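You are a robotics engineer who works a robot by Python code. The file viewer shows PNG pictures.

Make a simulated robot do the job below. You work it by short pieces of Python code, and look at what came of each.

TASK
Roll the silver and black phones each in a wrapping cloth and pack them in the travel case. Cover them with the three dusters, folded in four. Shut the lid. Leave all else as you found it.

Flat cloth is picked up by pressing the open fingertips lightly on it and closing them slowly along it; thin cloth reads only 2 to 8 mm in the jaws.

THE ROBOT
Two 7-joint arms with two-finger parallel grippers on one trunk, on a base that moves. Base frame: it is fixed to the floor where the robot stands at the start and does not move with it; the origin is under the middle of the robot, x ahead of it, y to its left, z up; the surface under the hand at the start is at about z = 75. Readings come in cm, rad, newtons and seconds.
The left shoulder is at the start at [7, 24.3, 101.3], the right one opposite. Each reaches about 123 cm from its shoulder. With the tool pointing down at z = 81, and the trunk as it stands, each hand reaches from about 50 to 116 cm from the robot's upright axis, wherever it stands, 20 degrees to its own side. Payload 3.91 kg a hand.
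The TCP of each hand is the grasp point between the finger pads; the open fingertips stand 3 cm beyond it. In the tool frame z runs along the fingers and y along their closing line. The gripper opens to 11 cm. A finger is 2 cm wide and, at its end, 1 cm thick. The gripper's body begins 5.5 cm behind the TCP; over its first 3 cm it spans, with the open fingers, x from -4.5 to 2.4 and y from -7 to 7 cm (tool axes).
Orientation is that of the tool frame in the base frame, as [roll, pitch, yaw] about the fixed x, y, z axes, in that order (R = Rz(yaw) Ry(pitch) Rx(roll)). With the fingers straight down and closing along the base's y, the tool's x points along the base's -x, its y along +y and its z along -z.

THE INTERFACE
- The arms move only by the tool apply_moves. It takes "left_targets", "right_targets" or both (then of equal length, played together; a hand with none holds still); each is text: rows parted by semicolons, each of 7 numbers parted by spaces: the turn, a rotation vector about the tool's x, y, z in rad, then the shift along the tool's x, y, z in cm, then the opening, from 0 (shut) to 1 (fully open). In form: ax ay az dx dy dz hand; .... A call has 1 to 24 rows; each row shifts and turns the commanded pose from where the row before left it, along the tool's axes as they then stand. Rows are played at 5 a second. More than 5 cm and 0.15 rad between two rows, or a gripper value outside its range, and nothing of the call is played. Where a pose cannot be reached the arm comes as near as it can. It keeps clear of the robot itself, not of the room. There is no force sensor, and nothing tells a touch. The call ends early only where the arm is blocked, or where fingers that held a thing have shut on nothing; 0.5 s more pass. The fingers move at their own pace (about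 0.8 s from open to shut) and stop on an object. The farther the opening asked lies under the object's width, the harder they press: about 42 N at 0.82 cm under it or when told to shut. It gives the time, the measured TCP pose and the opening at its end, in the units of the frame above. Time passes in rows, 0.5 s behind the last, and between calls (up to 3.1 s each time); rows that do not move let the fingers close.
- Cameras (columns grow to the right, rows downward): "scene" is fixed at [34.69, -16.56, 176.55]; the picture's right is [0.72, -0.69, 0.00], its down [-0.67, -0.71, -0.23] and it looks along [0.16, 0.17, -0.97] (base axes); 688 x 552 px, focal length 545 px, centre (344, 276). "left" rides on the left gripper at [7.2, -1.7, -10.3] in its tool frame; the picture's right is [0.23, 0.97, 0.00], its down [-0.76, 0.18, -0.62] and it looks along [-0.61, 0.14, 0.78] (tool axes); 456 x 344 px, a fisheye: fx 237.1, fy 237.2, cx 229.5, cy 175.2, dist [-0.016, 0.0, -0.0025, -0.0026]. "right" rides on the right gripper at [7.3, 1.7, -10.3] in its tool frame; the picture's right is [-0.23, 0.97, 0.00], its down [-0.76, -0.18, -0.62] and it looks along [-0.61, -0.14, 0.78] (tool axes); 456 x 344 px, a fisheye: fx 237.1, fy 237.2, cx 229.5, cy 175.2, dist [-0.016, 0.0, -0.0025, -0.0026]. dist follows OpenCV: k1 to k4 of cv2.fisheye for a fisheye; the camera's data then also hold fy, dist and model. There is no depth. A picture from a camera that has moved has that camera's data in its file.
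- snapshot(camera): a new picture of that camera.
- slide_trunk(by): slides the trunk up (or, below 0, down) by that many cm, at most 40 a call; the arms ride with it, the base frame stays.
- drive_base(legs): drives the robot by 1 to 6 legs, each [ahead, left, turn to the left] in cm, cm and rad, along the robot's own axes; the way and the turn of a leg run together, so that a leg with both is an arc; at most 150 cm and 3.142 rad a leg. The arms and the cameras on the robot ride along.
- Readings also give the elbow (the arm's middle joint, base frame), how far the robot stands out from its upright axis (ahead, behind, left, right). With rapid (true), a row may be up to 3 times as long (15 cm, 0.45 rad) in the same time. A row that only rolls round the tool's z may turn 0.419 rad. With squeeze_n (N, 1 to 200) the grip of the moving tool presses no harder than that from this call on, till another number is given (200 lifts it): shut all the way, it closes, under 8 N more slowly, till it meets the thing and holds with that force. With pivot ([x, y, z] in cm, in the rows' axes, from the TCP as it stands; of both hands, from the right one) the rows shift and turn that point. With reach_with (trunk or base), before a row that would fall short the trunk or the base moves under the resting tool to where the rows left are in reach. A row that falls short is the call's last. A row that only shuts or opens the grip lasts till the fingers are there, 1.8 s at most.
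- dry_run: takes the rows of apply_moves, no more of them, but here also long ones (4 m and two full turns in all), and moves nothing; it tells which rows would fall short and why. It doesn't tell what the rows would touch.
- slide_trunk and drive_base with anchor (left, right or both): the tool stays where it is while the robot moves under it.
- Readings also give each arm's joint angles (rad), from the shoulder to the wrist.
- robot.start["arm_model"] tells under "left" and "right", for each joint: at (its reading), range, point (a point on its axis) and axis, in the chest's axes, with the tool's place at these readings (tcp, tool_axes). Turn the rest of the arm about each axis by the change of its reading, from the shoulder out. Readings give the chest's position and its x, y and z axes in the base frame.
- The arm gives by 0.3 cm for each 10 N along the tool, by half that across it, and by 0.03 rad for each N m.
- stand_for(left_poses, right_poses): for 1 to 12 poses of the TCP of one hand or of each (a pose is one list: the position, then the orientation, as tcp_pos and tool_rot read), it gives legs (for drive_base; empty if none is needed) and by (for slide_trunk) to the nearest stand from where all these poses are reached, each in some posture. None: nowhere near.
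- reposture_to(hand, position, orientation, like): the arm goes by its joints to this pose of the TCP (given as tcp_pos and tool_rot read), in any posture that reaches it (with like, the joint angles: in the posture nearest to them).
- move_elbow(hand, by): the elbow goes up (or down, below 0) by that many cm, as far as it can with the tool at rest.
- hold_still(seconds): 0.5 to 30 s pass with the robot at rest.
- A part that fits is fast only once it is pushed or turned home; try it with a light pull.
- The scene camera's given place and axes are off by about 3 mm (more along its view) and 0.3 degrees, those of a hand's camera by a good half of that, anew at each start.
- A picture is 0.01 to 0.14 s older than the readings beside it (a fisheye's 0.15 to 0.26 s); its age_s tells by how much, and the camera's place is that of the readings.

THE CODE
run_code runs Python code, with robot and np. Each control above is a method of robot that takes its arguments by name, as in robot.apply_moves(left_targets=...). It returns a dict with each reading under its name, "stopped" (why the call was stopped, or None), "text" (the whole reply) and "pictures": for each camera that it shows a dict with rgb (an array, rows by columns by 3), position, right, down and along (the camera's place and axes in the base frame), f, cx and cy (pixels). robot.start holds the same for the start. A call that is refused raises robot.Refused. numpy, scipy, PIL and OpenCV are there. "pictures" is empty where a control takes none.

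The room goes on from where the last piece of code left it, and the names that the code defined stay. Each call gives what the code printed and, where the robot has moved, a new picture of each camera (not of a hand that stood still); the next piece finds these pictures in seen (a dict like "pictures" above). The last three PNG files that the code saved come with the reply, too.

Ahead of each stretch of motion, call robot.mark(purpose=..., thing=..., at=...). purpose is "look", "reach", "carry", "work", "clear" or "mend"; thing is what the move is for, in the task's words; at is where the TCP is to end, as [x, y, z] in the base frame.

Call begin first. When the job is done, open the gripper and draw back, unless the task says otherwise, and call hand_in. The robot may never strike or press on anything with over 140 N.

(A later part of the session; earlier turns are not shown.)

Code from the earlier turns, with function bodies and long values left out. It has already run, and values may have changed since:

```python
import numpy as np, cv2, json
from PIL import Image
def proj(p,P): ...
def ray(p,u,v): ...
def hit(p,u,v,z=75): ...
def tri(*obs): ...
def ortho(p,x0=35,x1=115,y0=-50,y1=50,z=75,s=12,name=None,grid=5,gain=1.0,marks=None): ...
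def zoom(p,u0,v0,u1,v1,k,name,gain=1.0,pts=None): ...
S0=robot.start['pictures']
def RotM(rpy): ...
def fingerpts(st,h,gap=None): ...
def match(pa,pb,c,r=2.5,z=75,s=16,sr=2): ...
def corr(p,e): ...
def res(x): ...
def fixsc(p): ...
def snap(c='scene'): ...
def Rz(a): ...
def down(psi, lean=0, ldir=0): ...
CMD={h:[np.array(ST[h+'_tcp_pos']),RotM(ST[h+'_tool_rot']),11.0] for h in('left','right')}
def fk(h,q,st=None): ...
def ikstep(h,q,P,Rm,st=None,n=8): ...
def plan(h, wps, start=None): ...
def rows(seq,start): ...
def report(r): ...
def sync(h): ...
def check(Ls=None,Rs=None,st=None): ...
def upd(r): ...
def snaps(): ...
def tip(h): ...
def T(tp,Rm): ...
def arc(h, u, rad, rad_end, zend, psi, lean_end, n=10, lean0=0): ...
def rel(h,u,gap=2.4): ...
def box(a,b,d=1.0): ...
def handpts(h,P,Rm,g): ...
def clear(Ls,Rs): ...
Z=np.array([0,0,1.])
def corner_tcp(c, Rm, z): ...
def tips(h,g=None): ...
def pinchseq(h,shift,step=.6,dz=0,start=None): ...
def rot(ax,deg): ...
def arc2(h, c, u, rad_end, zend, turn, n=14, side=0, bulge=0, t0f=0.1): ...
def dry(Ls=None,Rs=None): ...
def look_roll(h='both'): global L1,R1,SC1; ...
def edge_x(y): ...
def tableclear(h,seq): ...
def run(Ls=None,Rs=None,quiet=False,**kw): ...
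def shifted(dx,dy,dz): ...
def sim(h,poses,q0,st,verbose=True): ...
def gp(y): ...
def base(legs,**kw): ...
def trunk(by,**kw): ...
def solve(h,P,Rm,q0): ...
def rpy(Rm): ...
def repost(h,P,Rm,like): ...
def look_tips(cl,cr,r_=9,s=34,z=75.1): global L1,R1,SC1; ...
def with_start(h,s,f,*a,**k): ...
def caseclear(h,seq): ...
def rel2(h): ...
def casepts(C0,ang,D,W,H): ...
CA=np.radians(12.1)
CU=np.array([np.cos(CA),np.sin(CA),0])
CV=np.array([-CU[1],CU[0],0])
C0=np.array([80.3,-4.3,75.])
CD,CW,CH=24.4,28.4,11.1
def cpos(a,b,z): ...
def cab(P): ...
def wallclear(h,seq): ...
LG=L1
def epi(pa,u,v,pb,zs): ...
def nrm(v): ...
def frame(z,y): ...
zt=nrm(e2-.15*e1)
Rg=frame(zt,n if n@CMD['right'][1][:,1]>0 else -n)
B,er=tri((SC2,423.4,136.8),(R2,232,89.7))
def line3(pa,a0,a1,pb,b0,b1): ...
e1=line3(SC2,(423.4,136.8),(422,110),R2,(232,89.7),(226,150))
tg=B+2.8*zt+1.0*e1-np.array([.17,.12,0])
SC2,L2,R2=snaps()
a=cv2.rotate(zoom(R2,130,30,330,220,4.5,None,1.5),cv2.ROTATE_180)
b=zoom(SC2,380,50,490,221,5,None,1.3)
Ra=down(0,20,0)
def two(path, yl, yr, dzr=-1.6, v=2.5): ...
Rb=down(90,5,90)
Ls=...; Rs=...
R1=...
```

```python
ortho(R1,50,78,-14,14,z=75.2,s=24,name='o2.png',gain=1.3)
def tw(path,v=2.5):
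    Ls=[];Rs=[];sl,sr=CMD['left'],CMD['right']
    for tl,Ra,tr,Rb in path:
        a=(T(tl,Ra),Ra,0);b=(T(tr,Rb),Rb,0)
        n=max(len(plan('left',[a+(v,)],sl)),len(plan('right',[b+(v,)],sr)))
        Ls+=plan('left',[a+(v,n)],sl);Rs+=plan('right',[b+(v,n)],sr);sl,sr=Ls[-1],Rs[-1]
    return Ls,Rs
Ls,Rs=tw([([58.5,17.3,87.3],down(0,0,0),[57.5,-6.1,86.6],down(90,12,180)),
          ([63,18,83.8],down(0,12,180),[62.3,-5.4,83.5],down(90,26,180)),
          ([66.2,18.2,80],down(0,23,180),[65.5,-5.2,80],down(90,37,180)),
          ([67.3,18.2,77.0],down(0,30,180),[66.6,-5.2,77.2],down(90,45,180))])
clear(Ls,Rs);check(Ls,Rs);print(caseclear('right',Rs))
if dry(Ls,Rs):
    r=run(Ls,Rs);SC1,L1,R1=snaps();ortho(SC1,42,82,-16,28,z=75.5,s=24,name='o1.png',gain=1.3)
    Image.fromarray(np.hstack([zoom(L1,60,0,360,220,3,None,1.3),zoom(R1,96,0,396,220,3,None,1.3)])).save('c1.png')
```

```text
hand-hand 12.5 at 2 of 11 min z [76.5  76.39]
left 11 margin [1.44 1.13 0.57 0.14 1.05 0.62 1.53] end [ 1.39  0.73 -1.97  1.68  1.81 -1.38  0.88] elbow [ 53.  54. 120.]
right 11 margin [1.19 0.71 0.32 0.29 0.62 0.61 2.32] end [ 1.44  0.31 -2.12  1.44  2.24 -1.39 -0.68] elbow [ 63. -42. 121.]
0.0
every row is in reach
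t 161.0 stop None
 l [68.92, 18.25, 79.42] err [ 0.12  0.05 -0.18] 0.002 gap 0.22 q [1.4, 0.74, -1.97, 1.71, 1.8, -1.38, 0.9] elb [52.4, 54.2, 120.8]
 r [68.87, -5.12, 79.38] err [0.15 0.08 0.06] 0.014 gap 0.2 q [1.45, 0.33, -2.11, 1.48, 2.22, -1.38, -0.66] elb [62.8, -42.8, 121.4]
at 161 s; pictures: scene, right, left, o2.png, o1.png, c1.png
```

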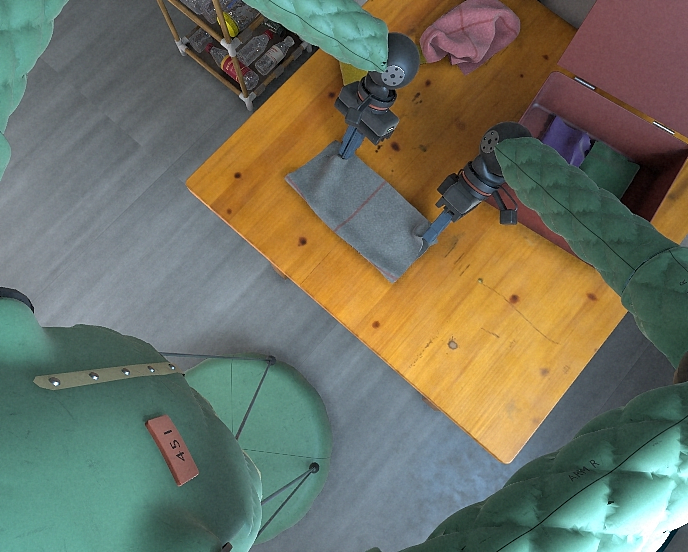

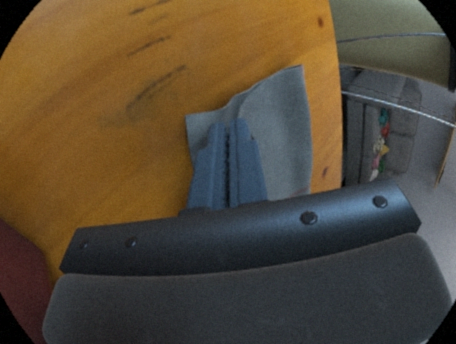

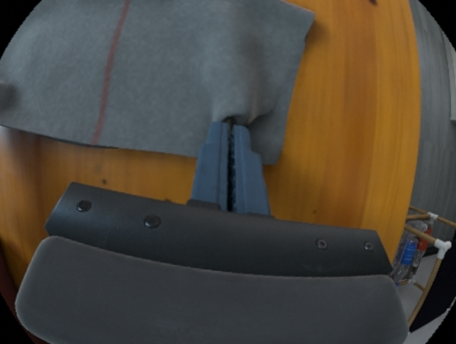

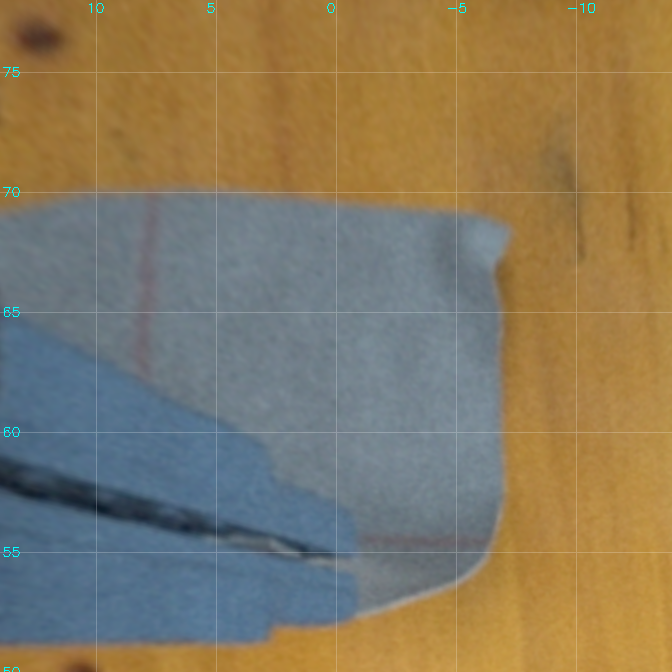

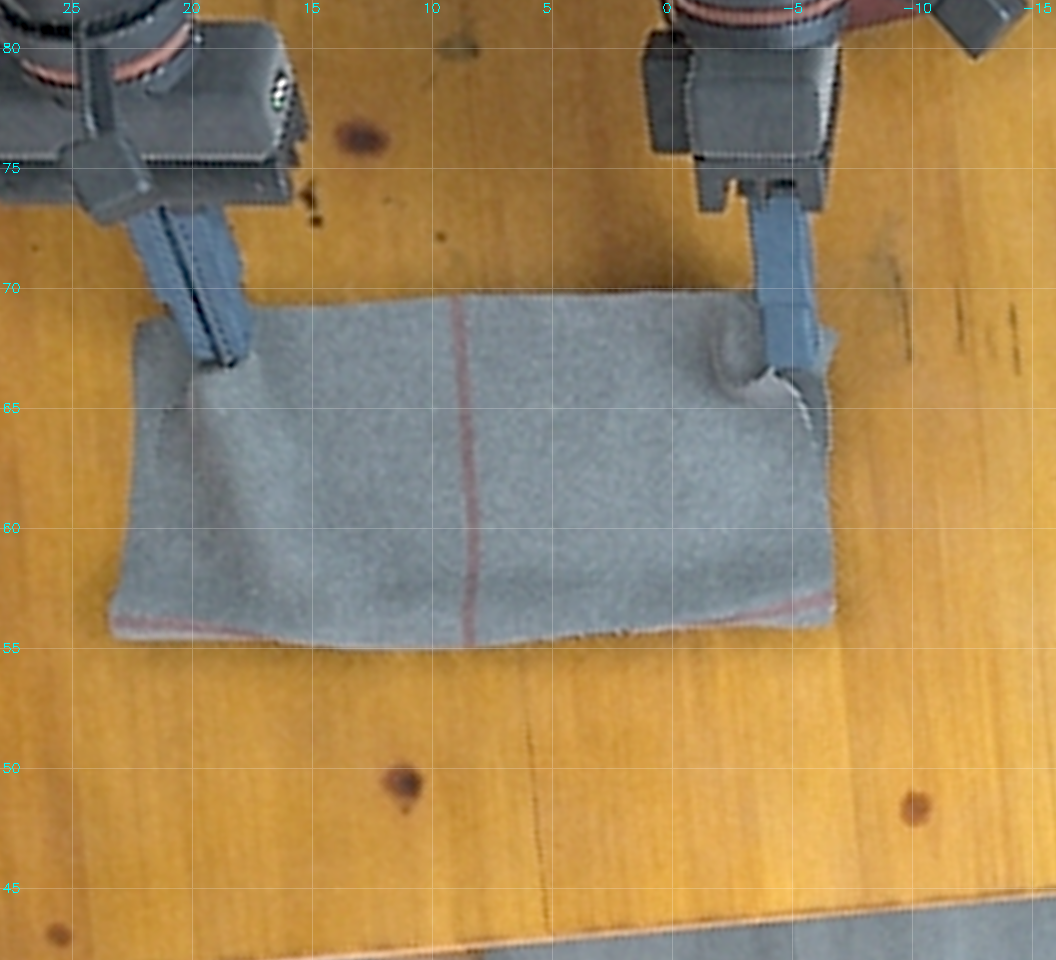

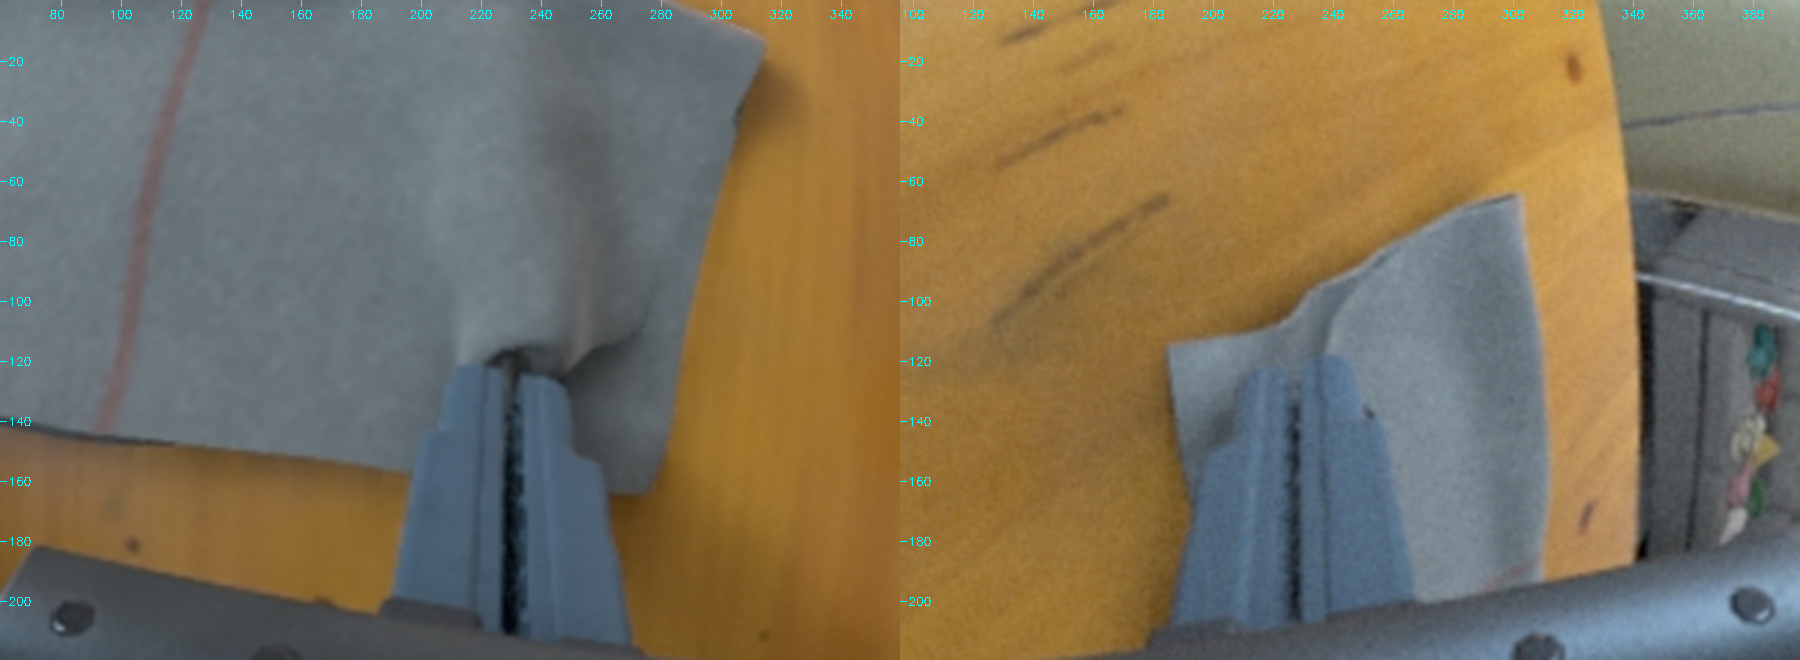

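```python
robot.mark(purpose='clear',thing='grey duster',at=[68,-5,84])
Rb=down(90,32,180)
Ls=plan('left',[(CMD['left'][0]+Z*.2,None,2.6,1,2),(CMD['left'][0]+[1.2,.3,3.5],None,None,2)])
Rs=plan('right',[(T(tip('right')+[0,0,.6],down(90,40,180)),down(90,40,180),1.8,1,2),(T(tip('right')+[1.8,0,4],Rb),Rb,None,2.3)])
print([caseclear('right',[s]) for s in Rs])
r=run(Ls,Rs,quiet=True)
robot.mark(purpose='reach',thing='middle line of the half-folded grey duster',at=[62.3,8.2,78.2])
Rs=plan('right',[([66,0,86],down(50,12,180),5,4),([62.3,8.2,84],down(1),6.5,4)])
Ls=plan('left',[([82,29,92],down(0,10,0),5,3.5)])
clear(Ls,Rs);print(caseclear('right',Rs))
if dry(Ls,Rs):
    r=run(Ls,Rs);SC1,L1,R1=snaps()
    ortho(R1,48,76,-12,28,z=75.5,s=26,name='o1.png',gain=1.3,marks=tips('right'))
    zoom(SC1,460,50,688,290,4,'c1.png',1.3,casepts(C0,CA,CD,CW,CH))
```

```text
[np.float64(0.12), np.float64(0.44), np.float64(0.95), np.float64(1.98)]
hand-hand 12.6 at 12 of 13 min z [81.43 80.41]
3.06
every row is in reach
t 166.1 stop None
 l [82.19, 29.03, 91.82] err [ 0.19  0.03 -0.18] 0.004 gap 5.04 q [1.58, 0.96, -1.93, 1.83, 1.33, -1.12, 0.94] elb [45.0, 62.4, 128.4]
 r [62.5, 8.21, 83.94] err [ 0.2   0.01 -0.06] 0.002 gap 6.6 q [1.69, 0.12, -2.22, 1.89, 1.47, -0.94, 1.74] elb [65.0, -32.2, 133.4]
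at 166 s; pictures: scene, right, left, o1.png, c1.png
```

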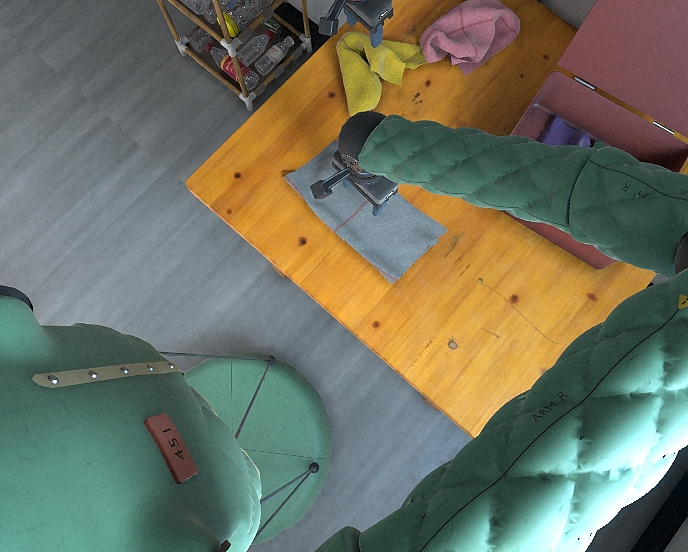

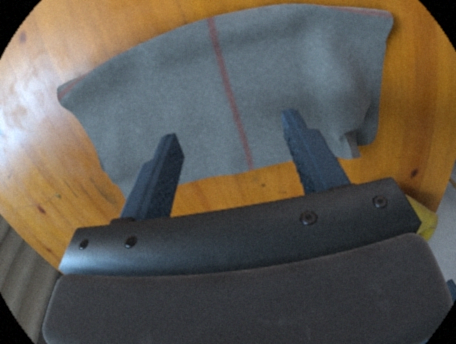

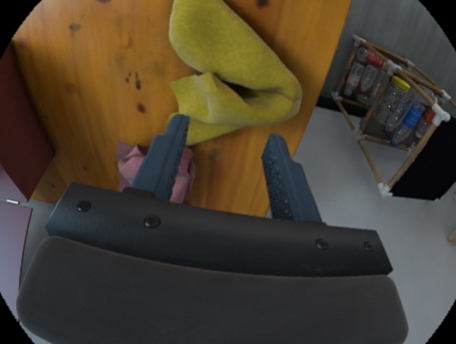

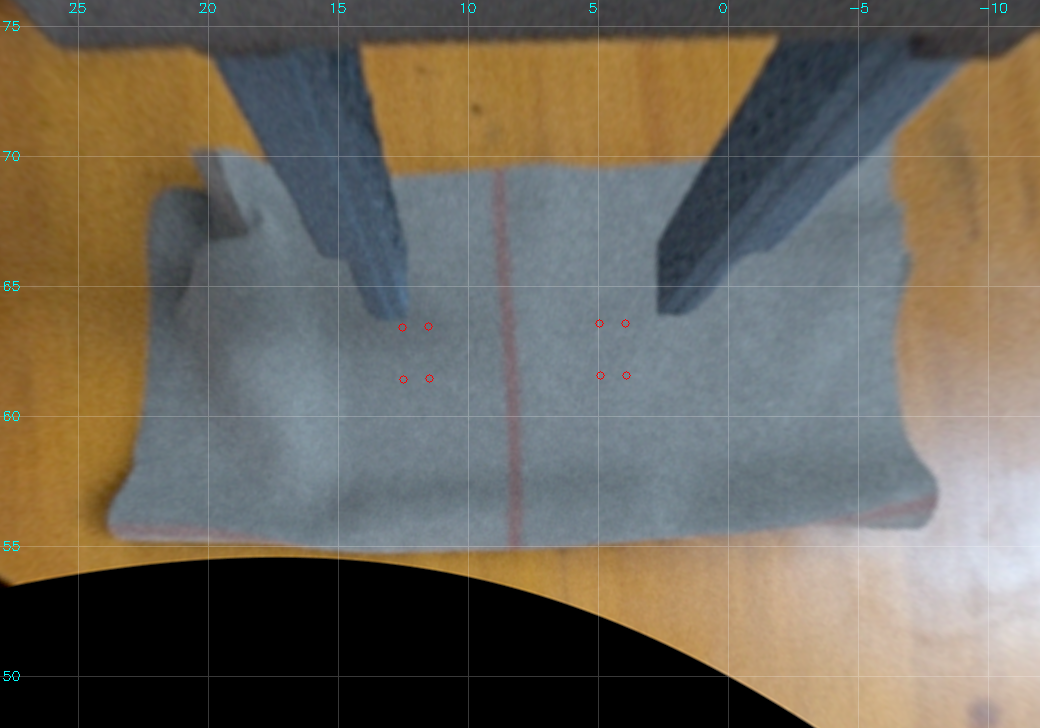

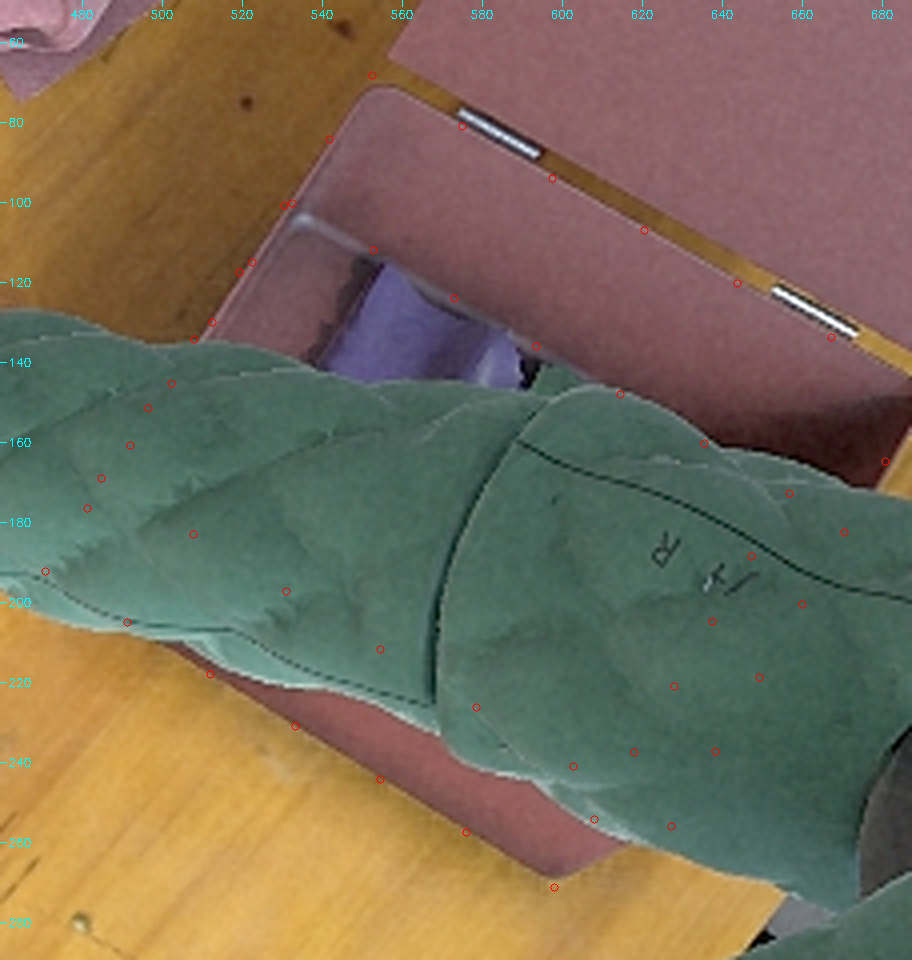

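```python
pm=np.array([62.05,8.05,78.1])
Rs=plan('right',[(pm+Z*1.2,down(2),6.4,3),(pm,None,None,.7),(None,None,None)]);r=run(None,Rs)
robot.mark(purpose='work',thing='fold the grey duster in four',at=[62,8,97])
Rs=pinchseq('right',[0,0,0],step=.7);r=run(None,Rs,squeeze_n=30)
SC1,L1,R1=snaps();zoom(R1,30,0,440,220,3,'c1.png',1.3);zoom(SC1,270,120,470,300,5,'c2.png',1.3)
```

```text
t 167.7 stop None
 l [82.12, 29.11, 91.75] err [ 0.12  0.11 -0.25] 0.004 gap 5.04 q [1.57, 0.96, -1.93, 1.82, 1.32, -1.12, 0.94] elb [45.0, 62.4, 128.4]
 r [62.21, 8.09, 78.2] err [0.16 0.04 0.1 ] 0.002 gap 6.29 q [1.57, 0.13, -2.21, 1.83, 1.37, -0.96, 1.73] elb [65.1, -32.6, 127.3]
t 171.5 stop None
 l [82.13, 29.07, 91.77] err [ 0.13  0.07 -0.23] 0.004 gap 5.04 q [1.58, 0.96, -1.92, 1.82, 1.32, -1.12, 0.94] elb [45.0, 62.4, 128.4]
 r [62.25, 8.09, 78.22] err [0.2  0.04 0.12] 0.005 gap 1.14 q [1.57, 0.13, -2.21, 1.83, 1.37, -0.96, 1.72] elb [65.1, -32.8, 127.1]
at 172 s; pictures: scene, right, c1.png, c2.png
```

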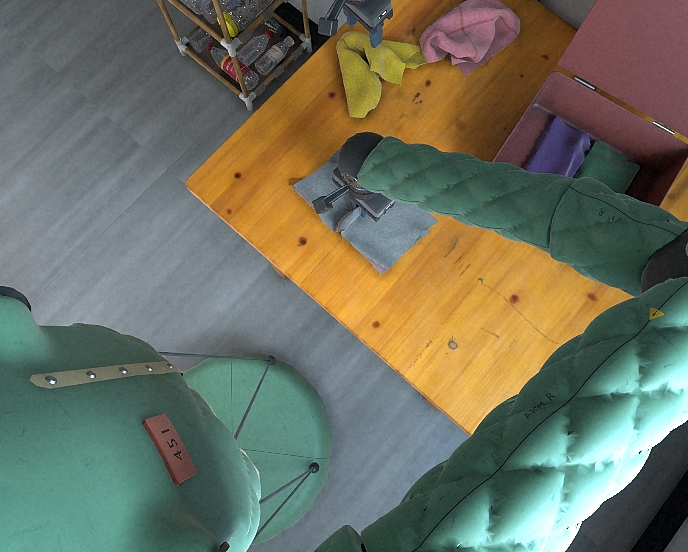

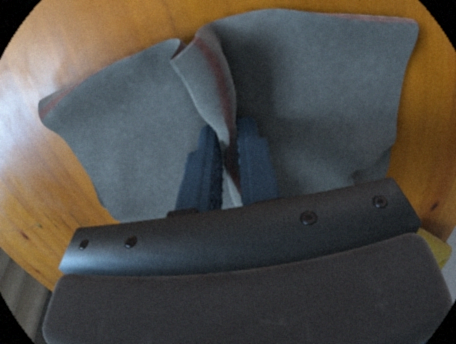

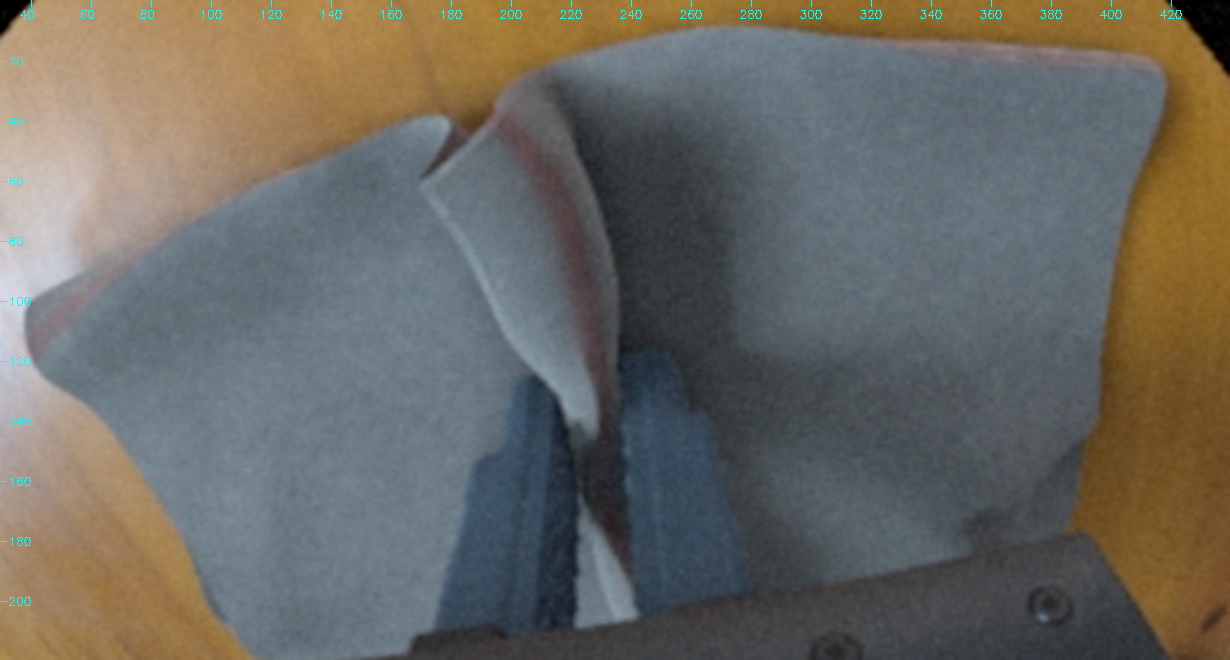

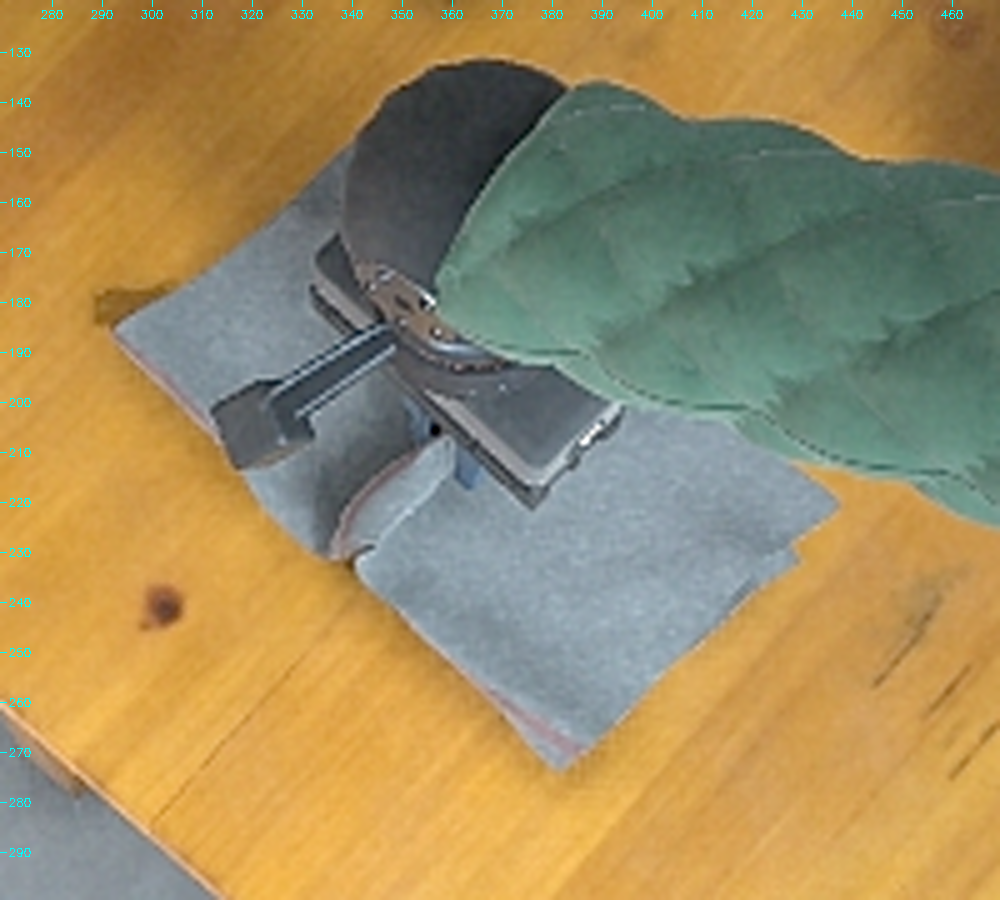

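```python
Rs=plan('right',[([62.1,8,84],None,0,2),([62.5,7.5,94],None,0,3),([70,-2,103.5],down(12.1),0,3)])
r=run(None,Rs);SC1,L1,R1=snaps();zoom(R1,30,0,440,220,3,'c1.png',1.3);zoom(SC1,340,70,540,270,5,'c2.png',1.3)
```

```text
t 174.6 stop None
 l [82.12, 29.05, 91.79] err [ 0.12  0.05 -0.21] 0.004 gap 5.04 q [1.58, 0.96, -1.92, 1.83, 1.33, -1.12, 0.93] elb [44.8, 62.6, 128.2]
 r [70.2, -1.99, 103.5] err [0.2  0.01 0.  ] 0.002 gap 1.1 q [1.88, 0.42, -2.04, 1.97, 1.7, -1.15, 1.25] elb [60.1, -47.3, 143.0]
at 176 s; pictures: scene, right, c1.png, c2.png
```

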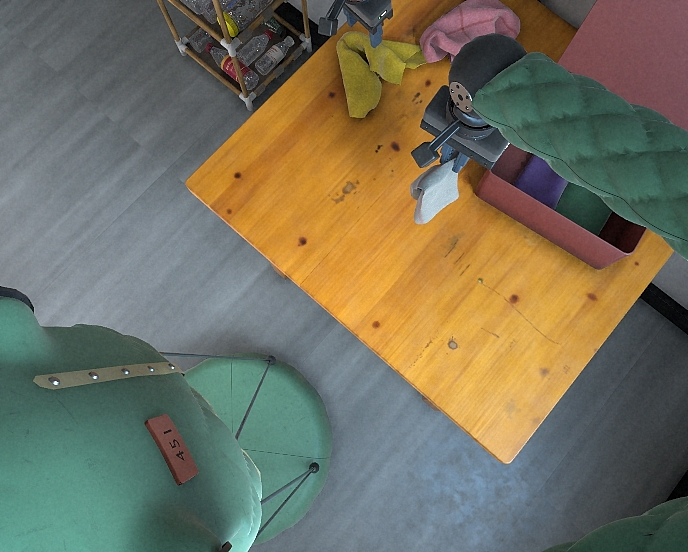

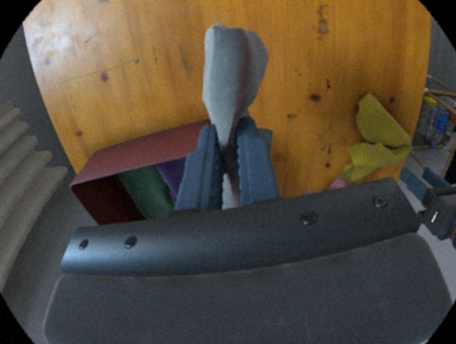

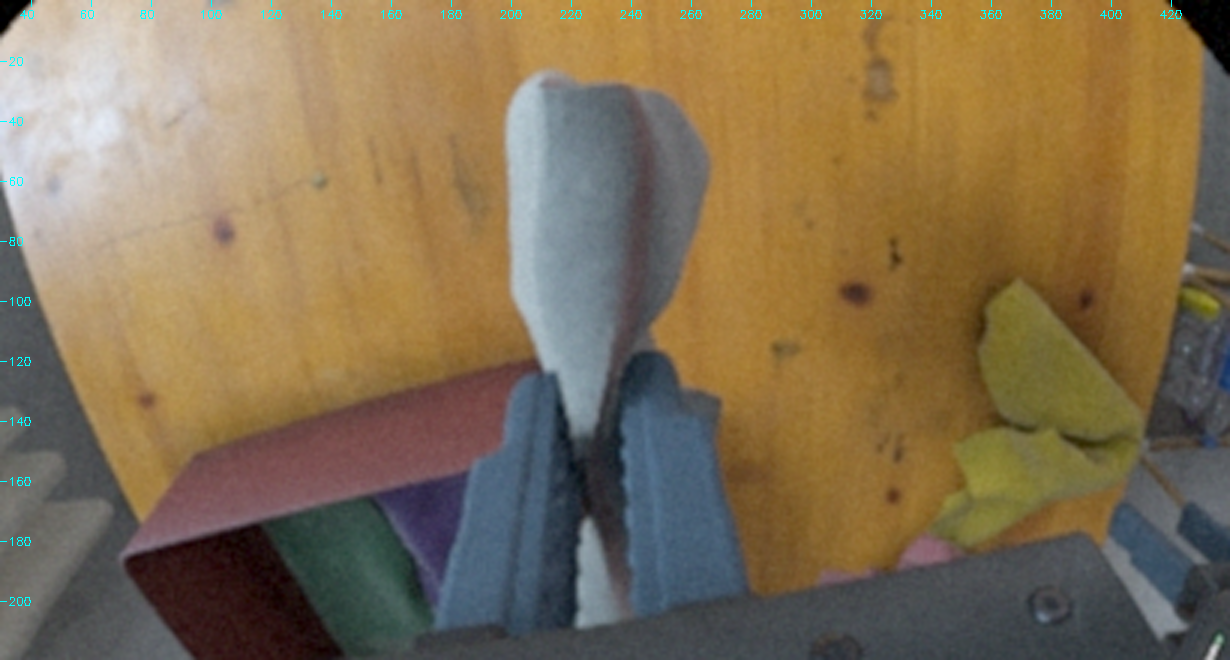

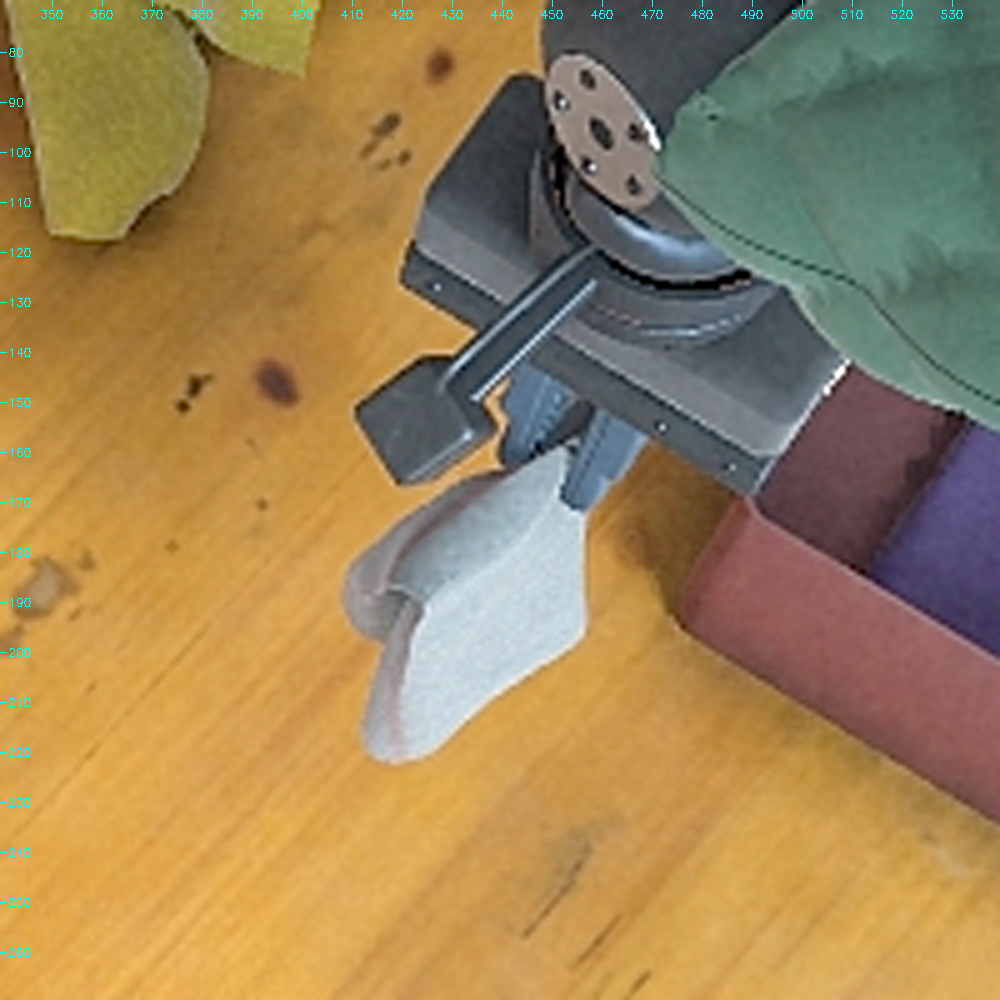

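```python
def layseq(h,a,b0,sgn,zs,Lh=12.0,lean=30,pre=None):
    # hanging folded cloth: free edges touch at b0, hand moves along sgn*b
    ld=12.1+(90 if sgn>0 else -90)
    w=[(b0,zs+Lh+3,0,3),(b0,zs+Lh-.2,0,2),(b0+sgn*4,zs+Lh-2.4,8,1.8),(b0+sgn*9,zs+Lh*.47,20,2),(b0+sgn*(Lh+.9),zs+2.0,lean,1.6)]
    o=list(pre or [])
    for b,z,le,v in w:
        Rm=down(12.1,le,ld);o.append((T(cpos(a,b,z),Rm),Rm,0,v))
    return plan(h,o)
Rs=layseq('right',9.3,25.4,-1,77.4,pre=[(cpos(8,22,103),None,0,4)])
wc=wallclear('right',Rs);print(wc);check(None,Rs);clear(None,Rs)
robot.mark(purpose='carry',thing='folded grey duster onto the rolled phones',at=Rs[-1][0].round(1).tolist())
if wc>.8 and dry(None,Rs):
    r=run(None,Rs);SC1,L1,R1=snaps();zoom(R1,30,0,440,220,3,'c1.png',1.8);zoom(SC1,470,60,688,290,4,'c2.png',1.5)
```

```text
1.62
right 24 margin [1.1  0.57 0.25 0.6  1.06 0.72 1.85] end [ 1.62  0.17 -2.31  1.29  1.49 -1.29  0.96] elbow [ 65. -35. 129.]
hand-hand 21.9 at 0 of 24 min z [88.87 78.82]
every row is in reach
t 182.4 stop None
 l [82.14, 29.1, 91.76] err [ 0.14  0.1  -0.24] 0.004 gap 5.04 q [1.58, 0.96, -1.93, 1.83, 1.32, -1.12, 0.94] elb [44.9, 62.5, 128.4]
 r [91.92, -12.99, 81.93] err [ 0.22  0.12 -0.07] 0.006 gap 0.31 q [1.56, 0.23, -2.18, 1.32, 1.38, -1.39, 0.97] elb [64.4, -37.9, 126.8]
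at 182 s; pictures: scene, right, c1.png, c2.png
```

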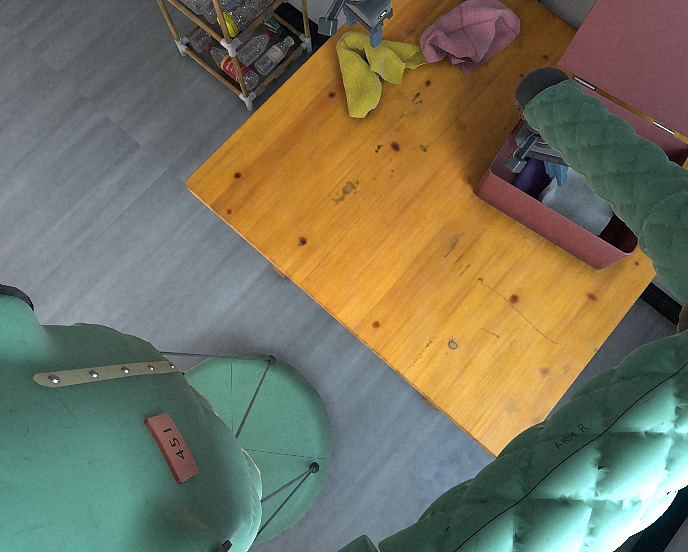

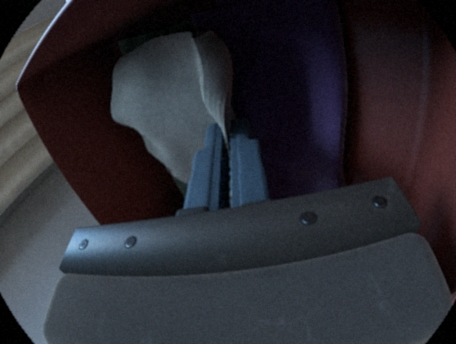

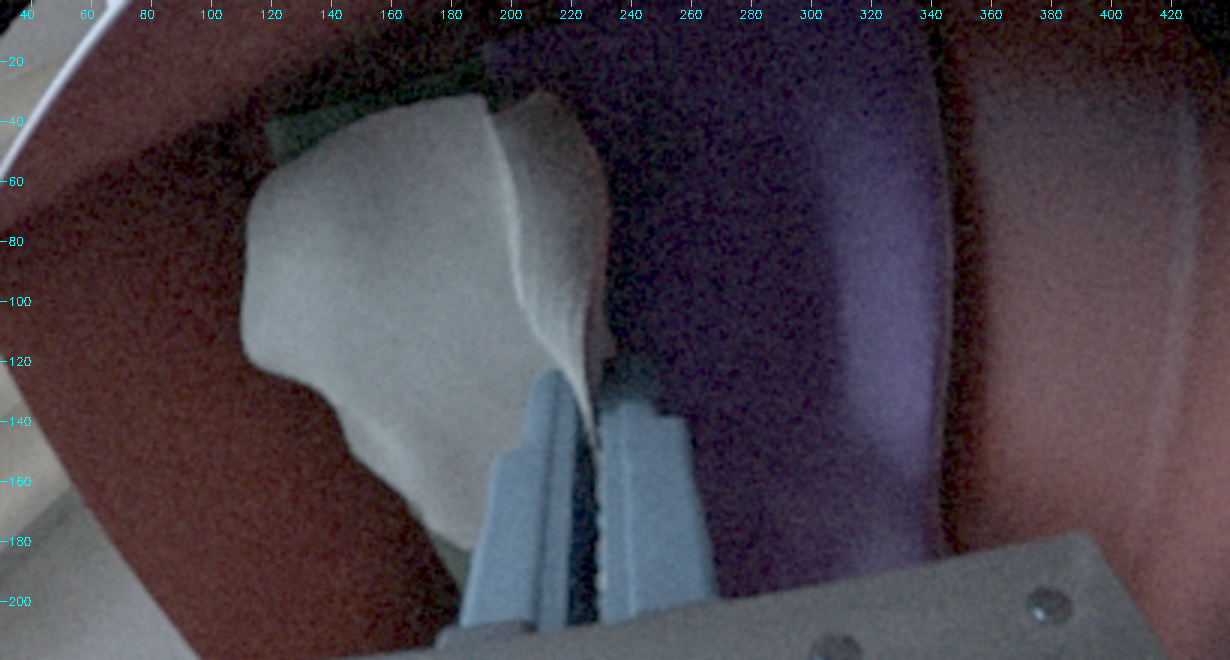

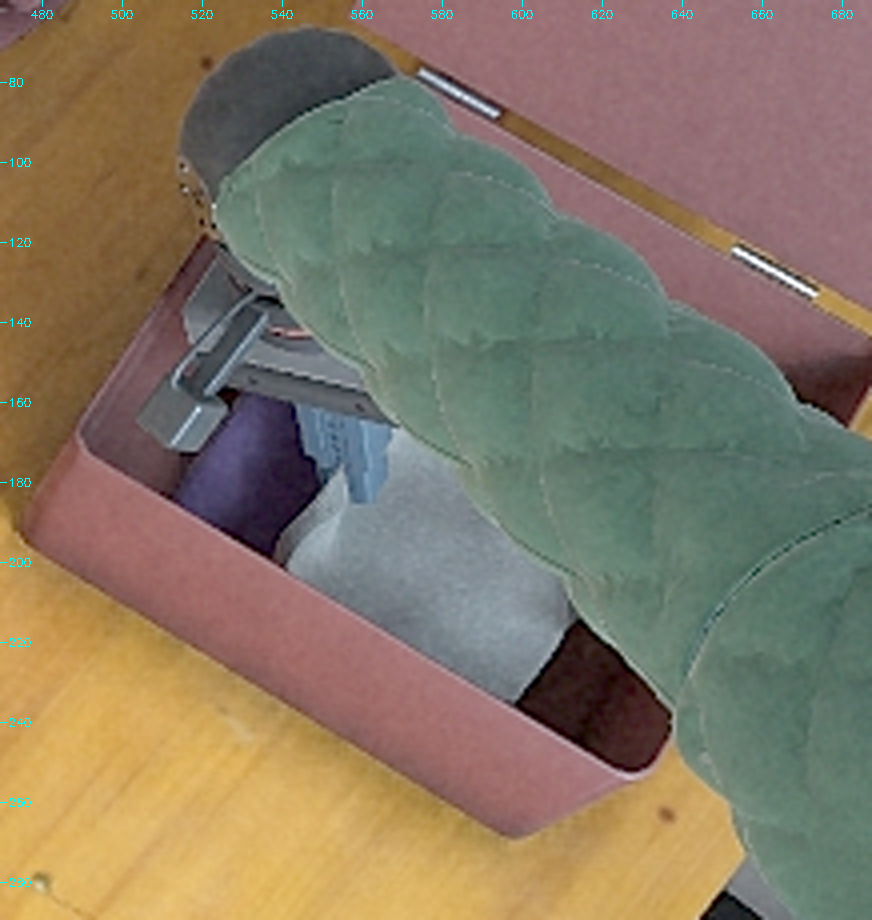

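```python
robot.mark(purpose='clear',thing='folded grey duster',at=cpos(8,13,96).round(1).tolist())
def outseq(h,sgn,a):
    p,Rm,g=CMD[h];ld=12.1+(90 if sgn>0 else -90);t=tip(h);R2=down(12.1,20,ld)
    return plan(h,[(p+Z*.4,None,2.4,1,2),(T(t-CV*sgn*2.2+Z*2.2,Rm),None,None,1.5),(T(t-CV*sgn*3+Z*7,R2),R2,None,3),(cpos(a,14.2,96),down(12.1),5,4)])
Rs=outseq('right',-1,7);wc=wallclear('right',Rs);print(wc)
if wc>.8:
    r=run(None,Rs);SC1,L1,R1=snaps()
    def caseview(p,z=78,s=30,gain=1.8):
        aa=CD+1-(np.arange(int((CD+2)*s))+.5)/s;bb=-1+(np.arange(int((CW+2)*s))+.5)/s
        A_,B_=np.meshgrid(aa,bb,indexing='ij');P=C0+A_[...,None]*CU-B_[...,None]*CV+Z*(z-75)
        uv=proj(p,P).astype(np.float32);o=cv2.remap(p['rgb'],uv[...,0],uv[...,1],cv2.INTER_CUBIC);o=np.ascontiguousarray((255*(o/255.)**(1/gain)).astype(np.uint8))
        for a in range(0,25,4): cv2.putText(o,str(a),(2,int((CD+1-a)*s)+4),0,.45,(0,255,255),1)
        for b in range(0,29,4): cv2.putText(o,str(b),(int((b+1)*s)-5,12),0,.45,(0,255,255),1)
        for a0,a1,b0,b1 in[(5,19.3,6.2,13.2),(4.3,20,16,23.9)]: cv2.rectangle(o,(int((b0+1)*s),int((CD+1-a1)*s)),(int((b1+1)*s),int((CD+1-a0)*s)),(255,255,0),1)
        return o
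    Image.fromarray(np.hstack([caseview(R1),caseview(SC1,gain=1.4)])).save('c1.png')
```

```text
0.9
t 184.9 stop None
 l [82.14, 29.13, 91.73] err [ 0.14  0.13 -0.27] 0.004 gap 5.04 q [1.59, 0.96, -1.95, 1.83, 1.33, -1.11, 0.93] elb [44.9, 62.5, 128.7]
 r [90.38, -16.56, 96.02] err [0.26 0.16 0.02] 0.003 gap 5.02 q [1.65, 0.55, -1.94, 1.54, 1.64, -1.24, 0.75] elb [59.1, -53.6, 131.6]
at 185 s; pictures: scene, right, c1.png
```

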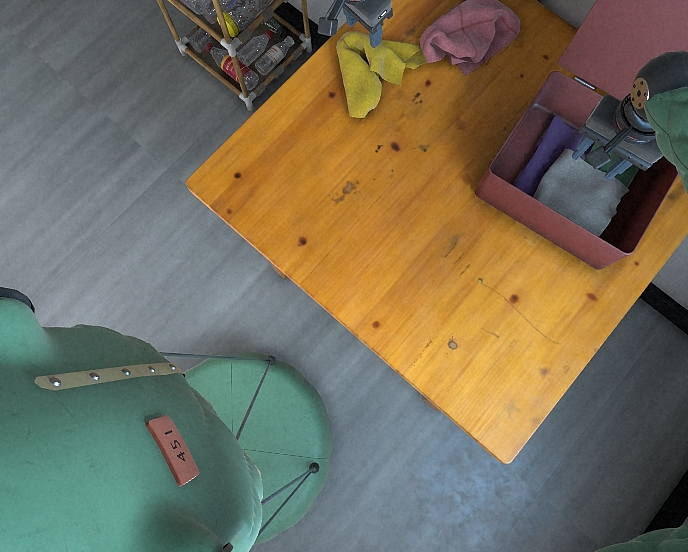

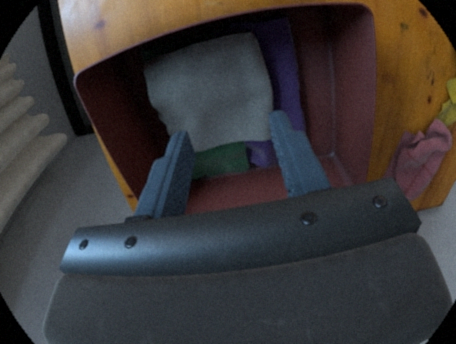

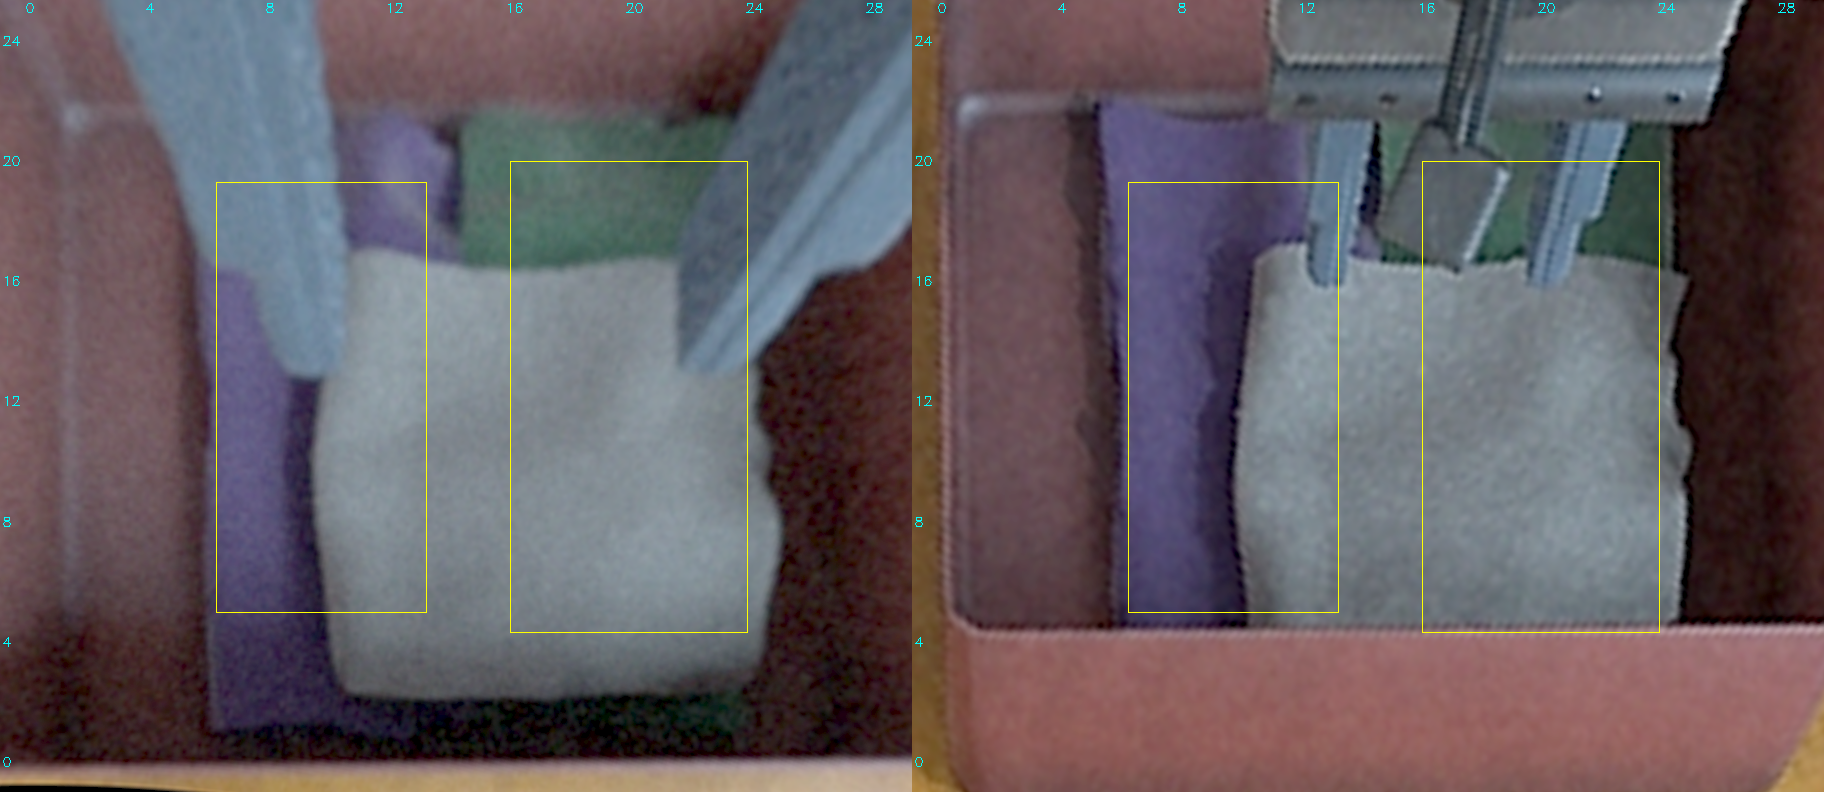

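```python
LY=L1
zoom(LY,140,0,320,170,6,'c1.png',1.1)
zoom(SC1,325,20,440,125,9,'c2.png',1.1)
Image.fromarray(np.hstack([zoom(S0['left'],180,90,340,210,5,None,1.1),zoom(LG,295,80,435,200,5,None,1.1)])).save('c3.png')
```

```text
at 185 s; pictures: c1.png, c2.png, c3.png
```

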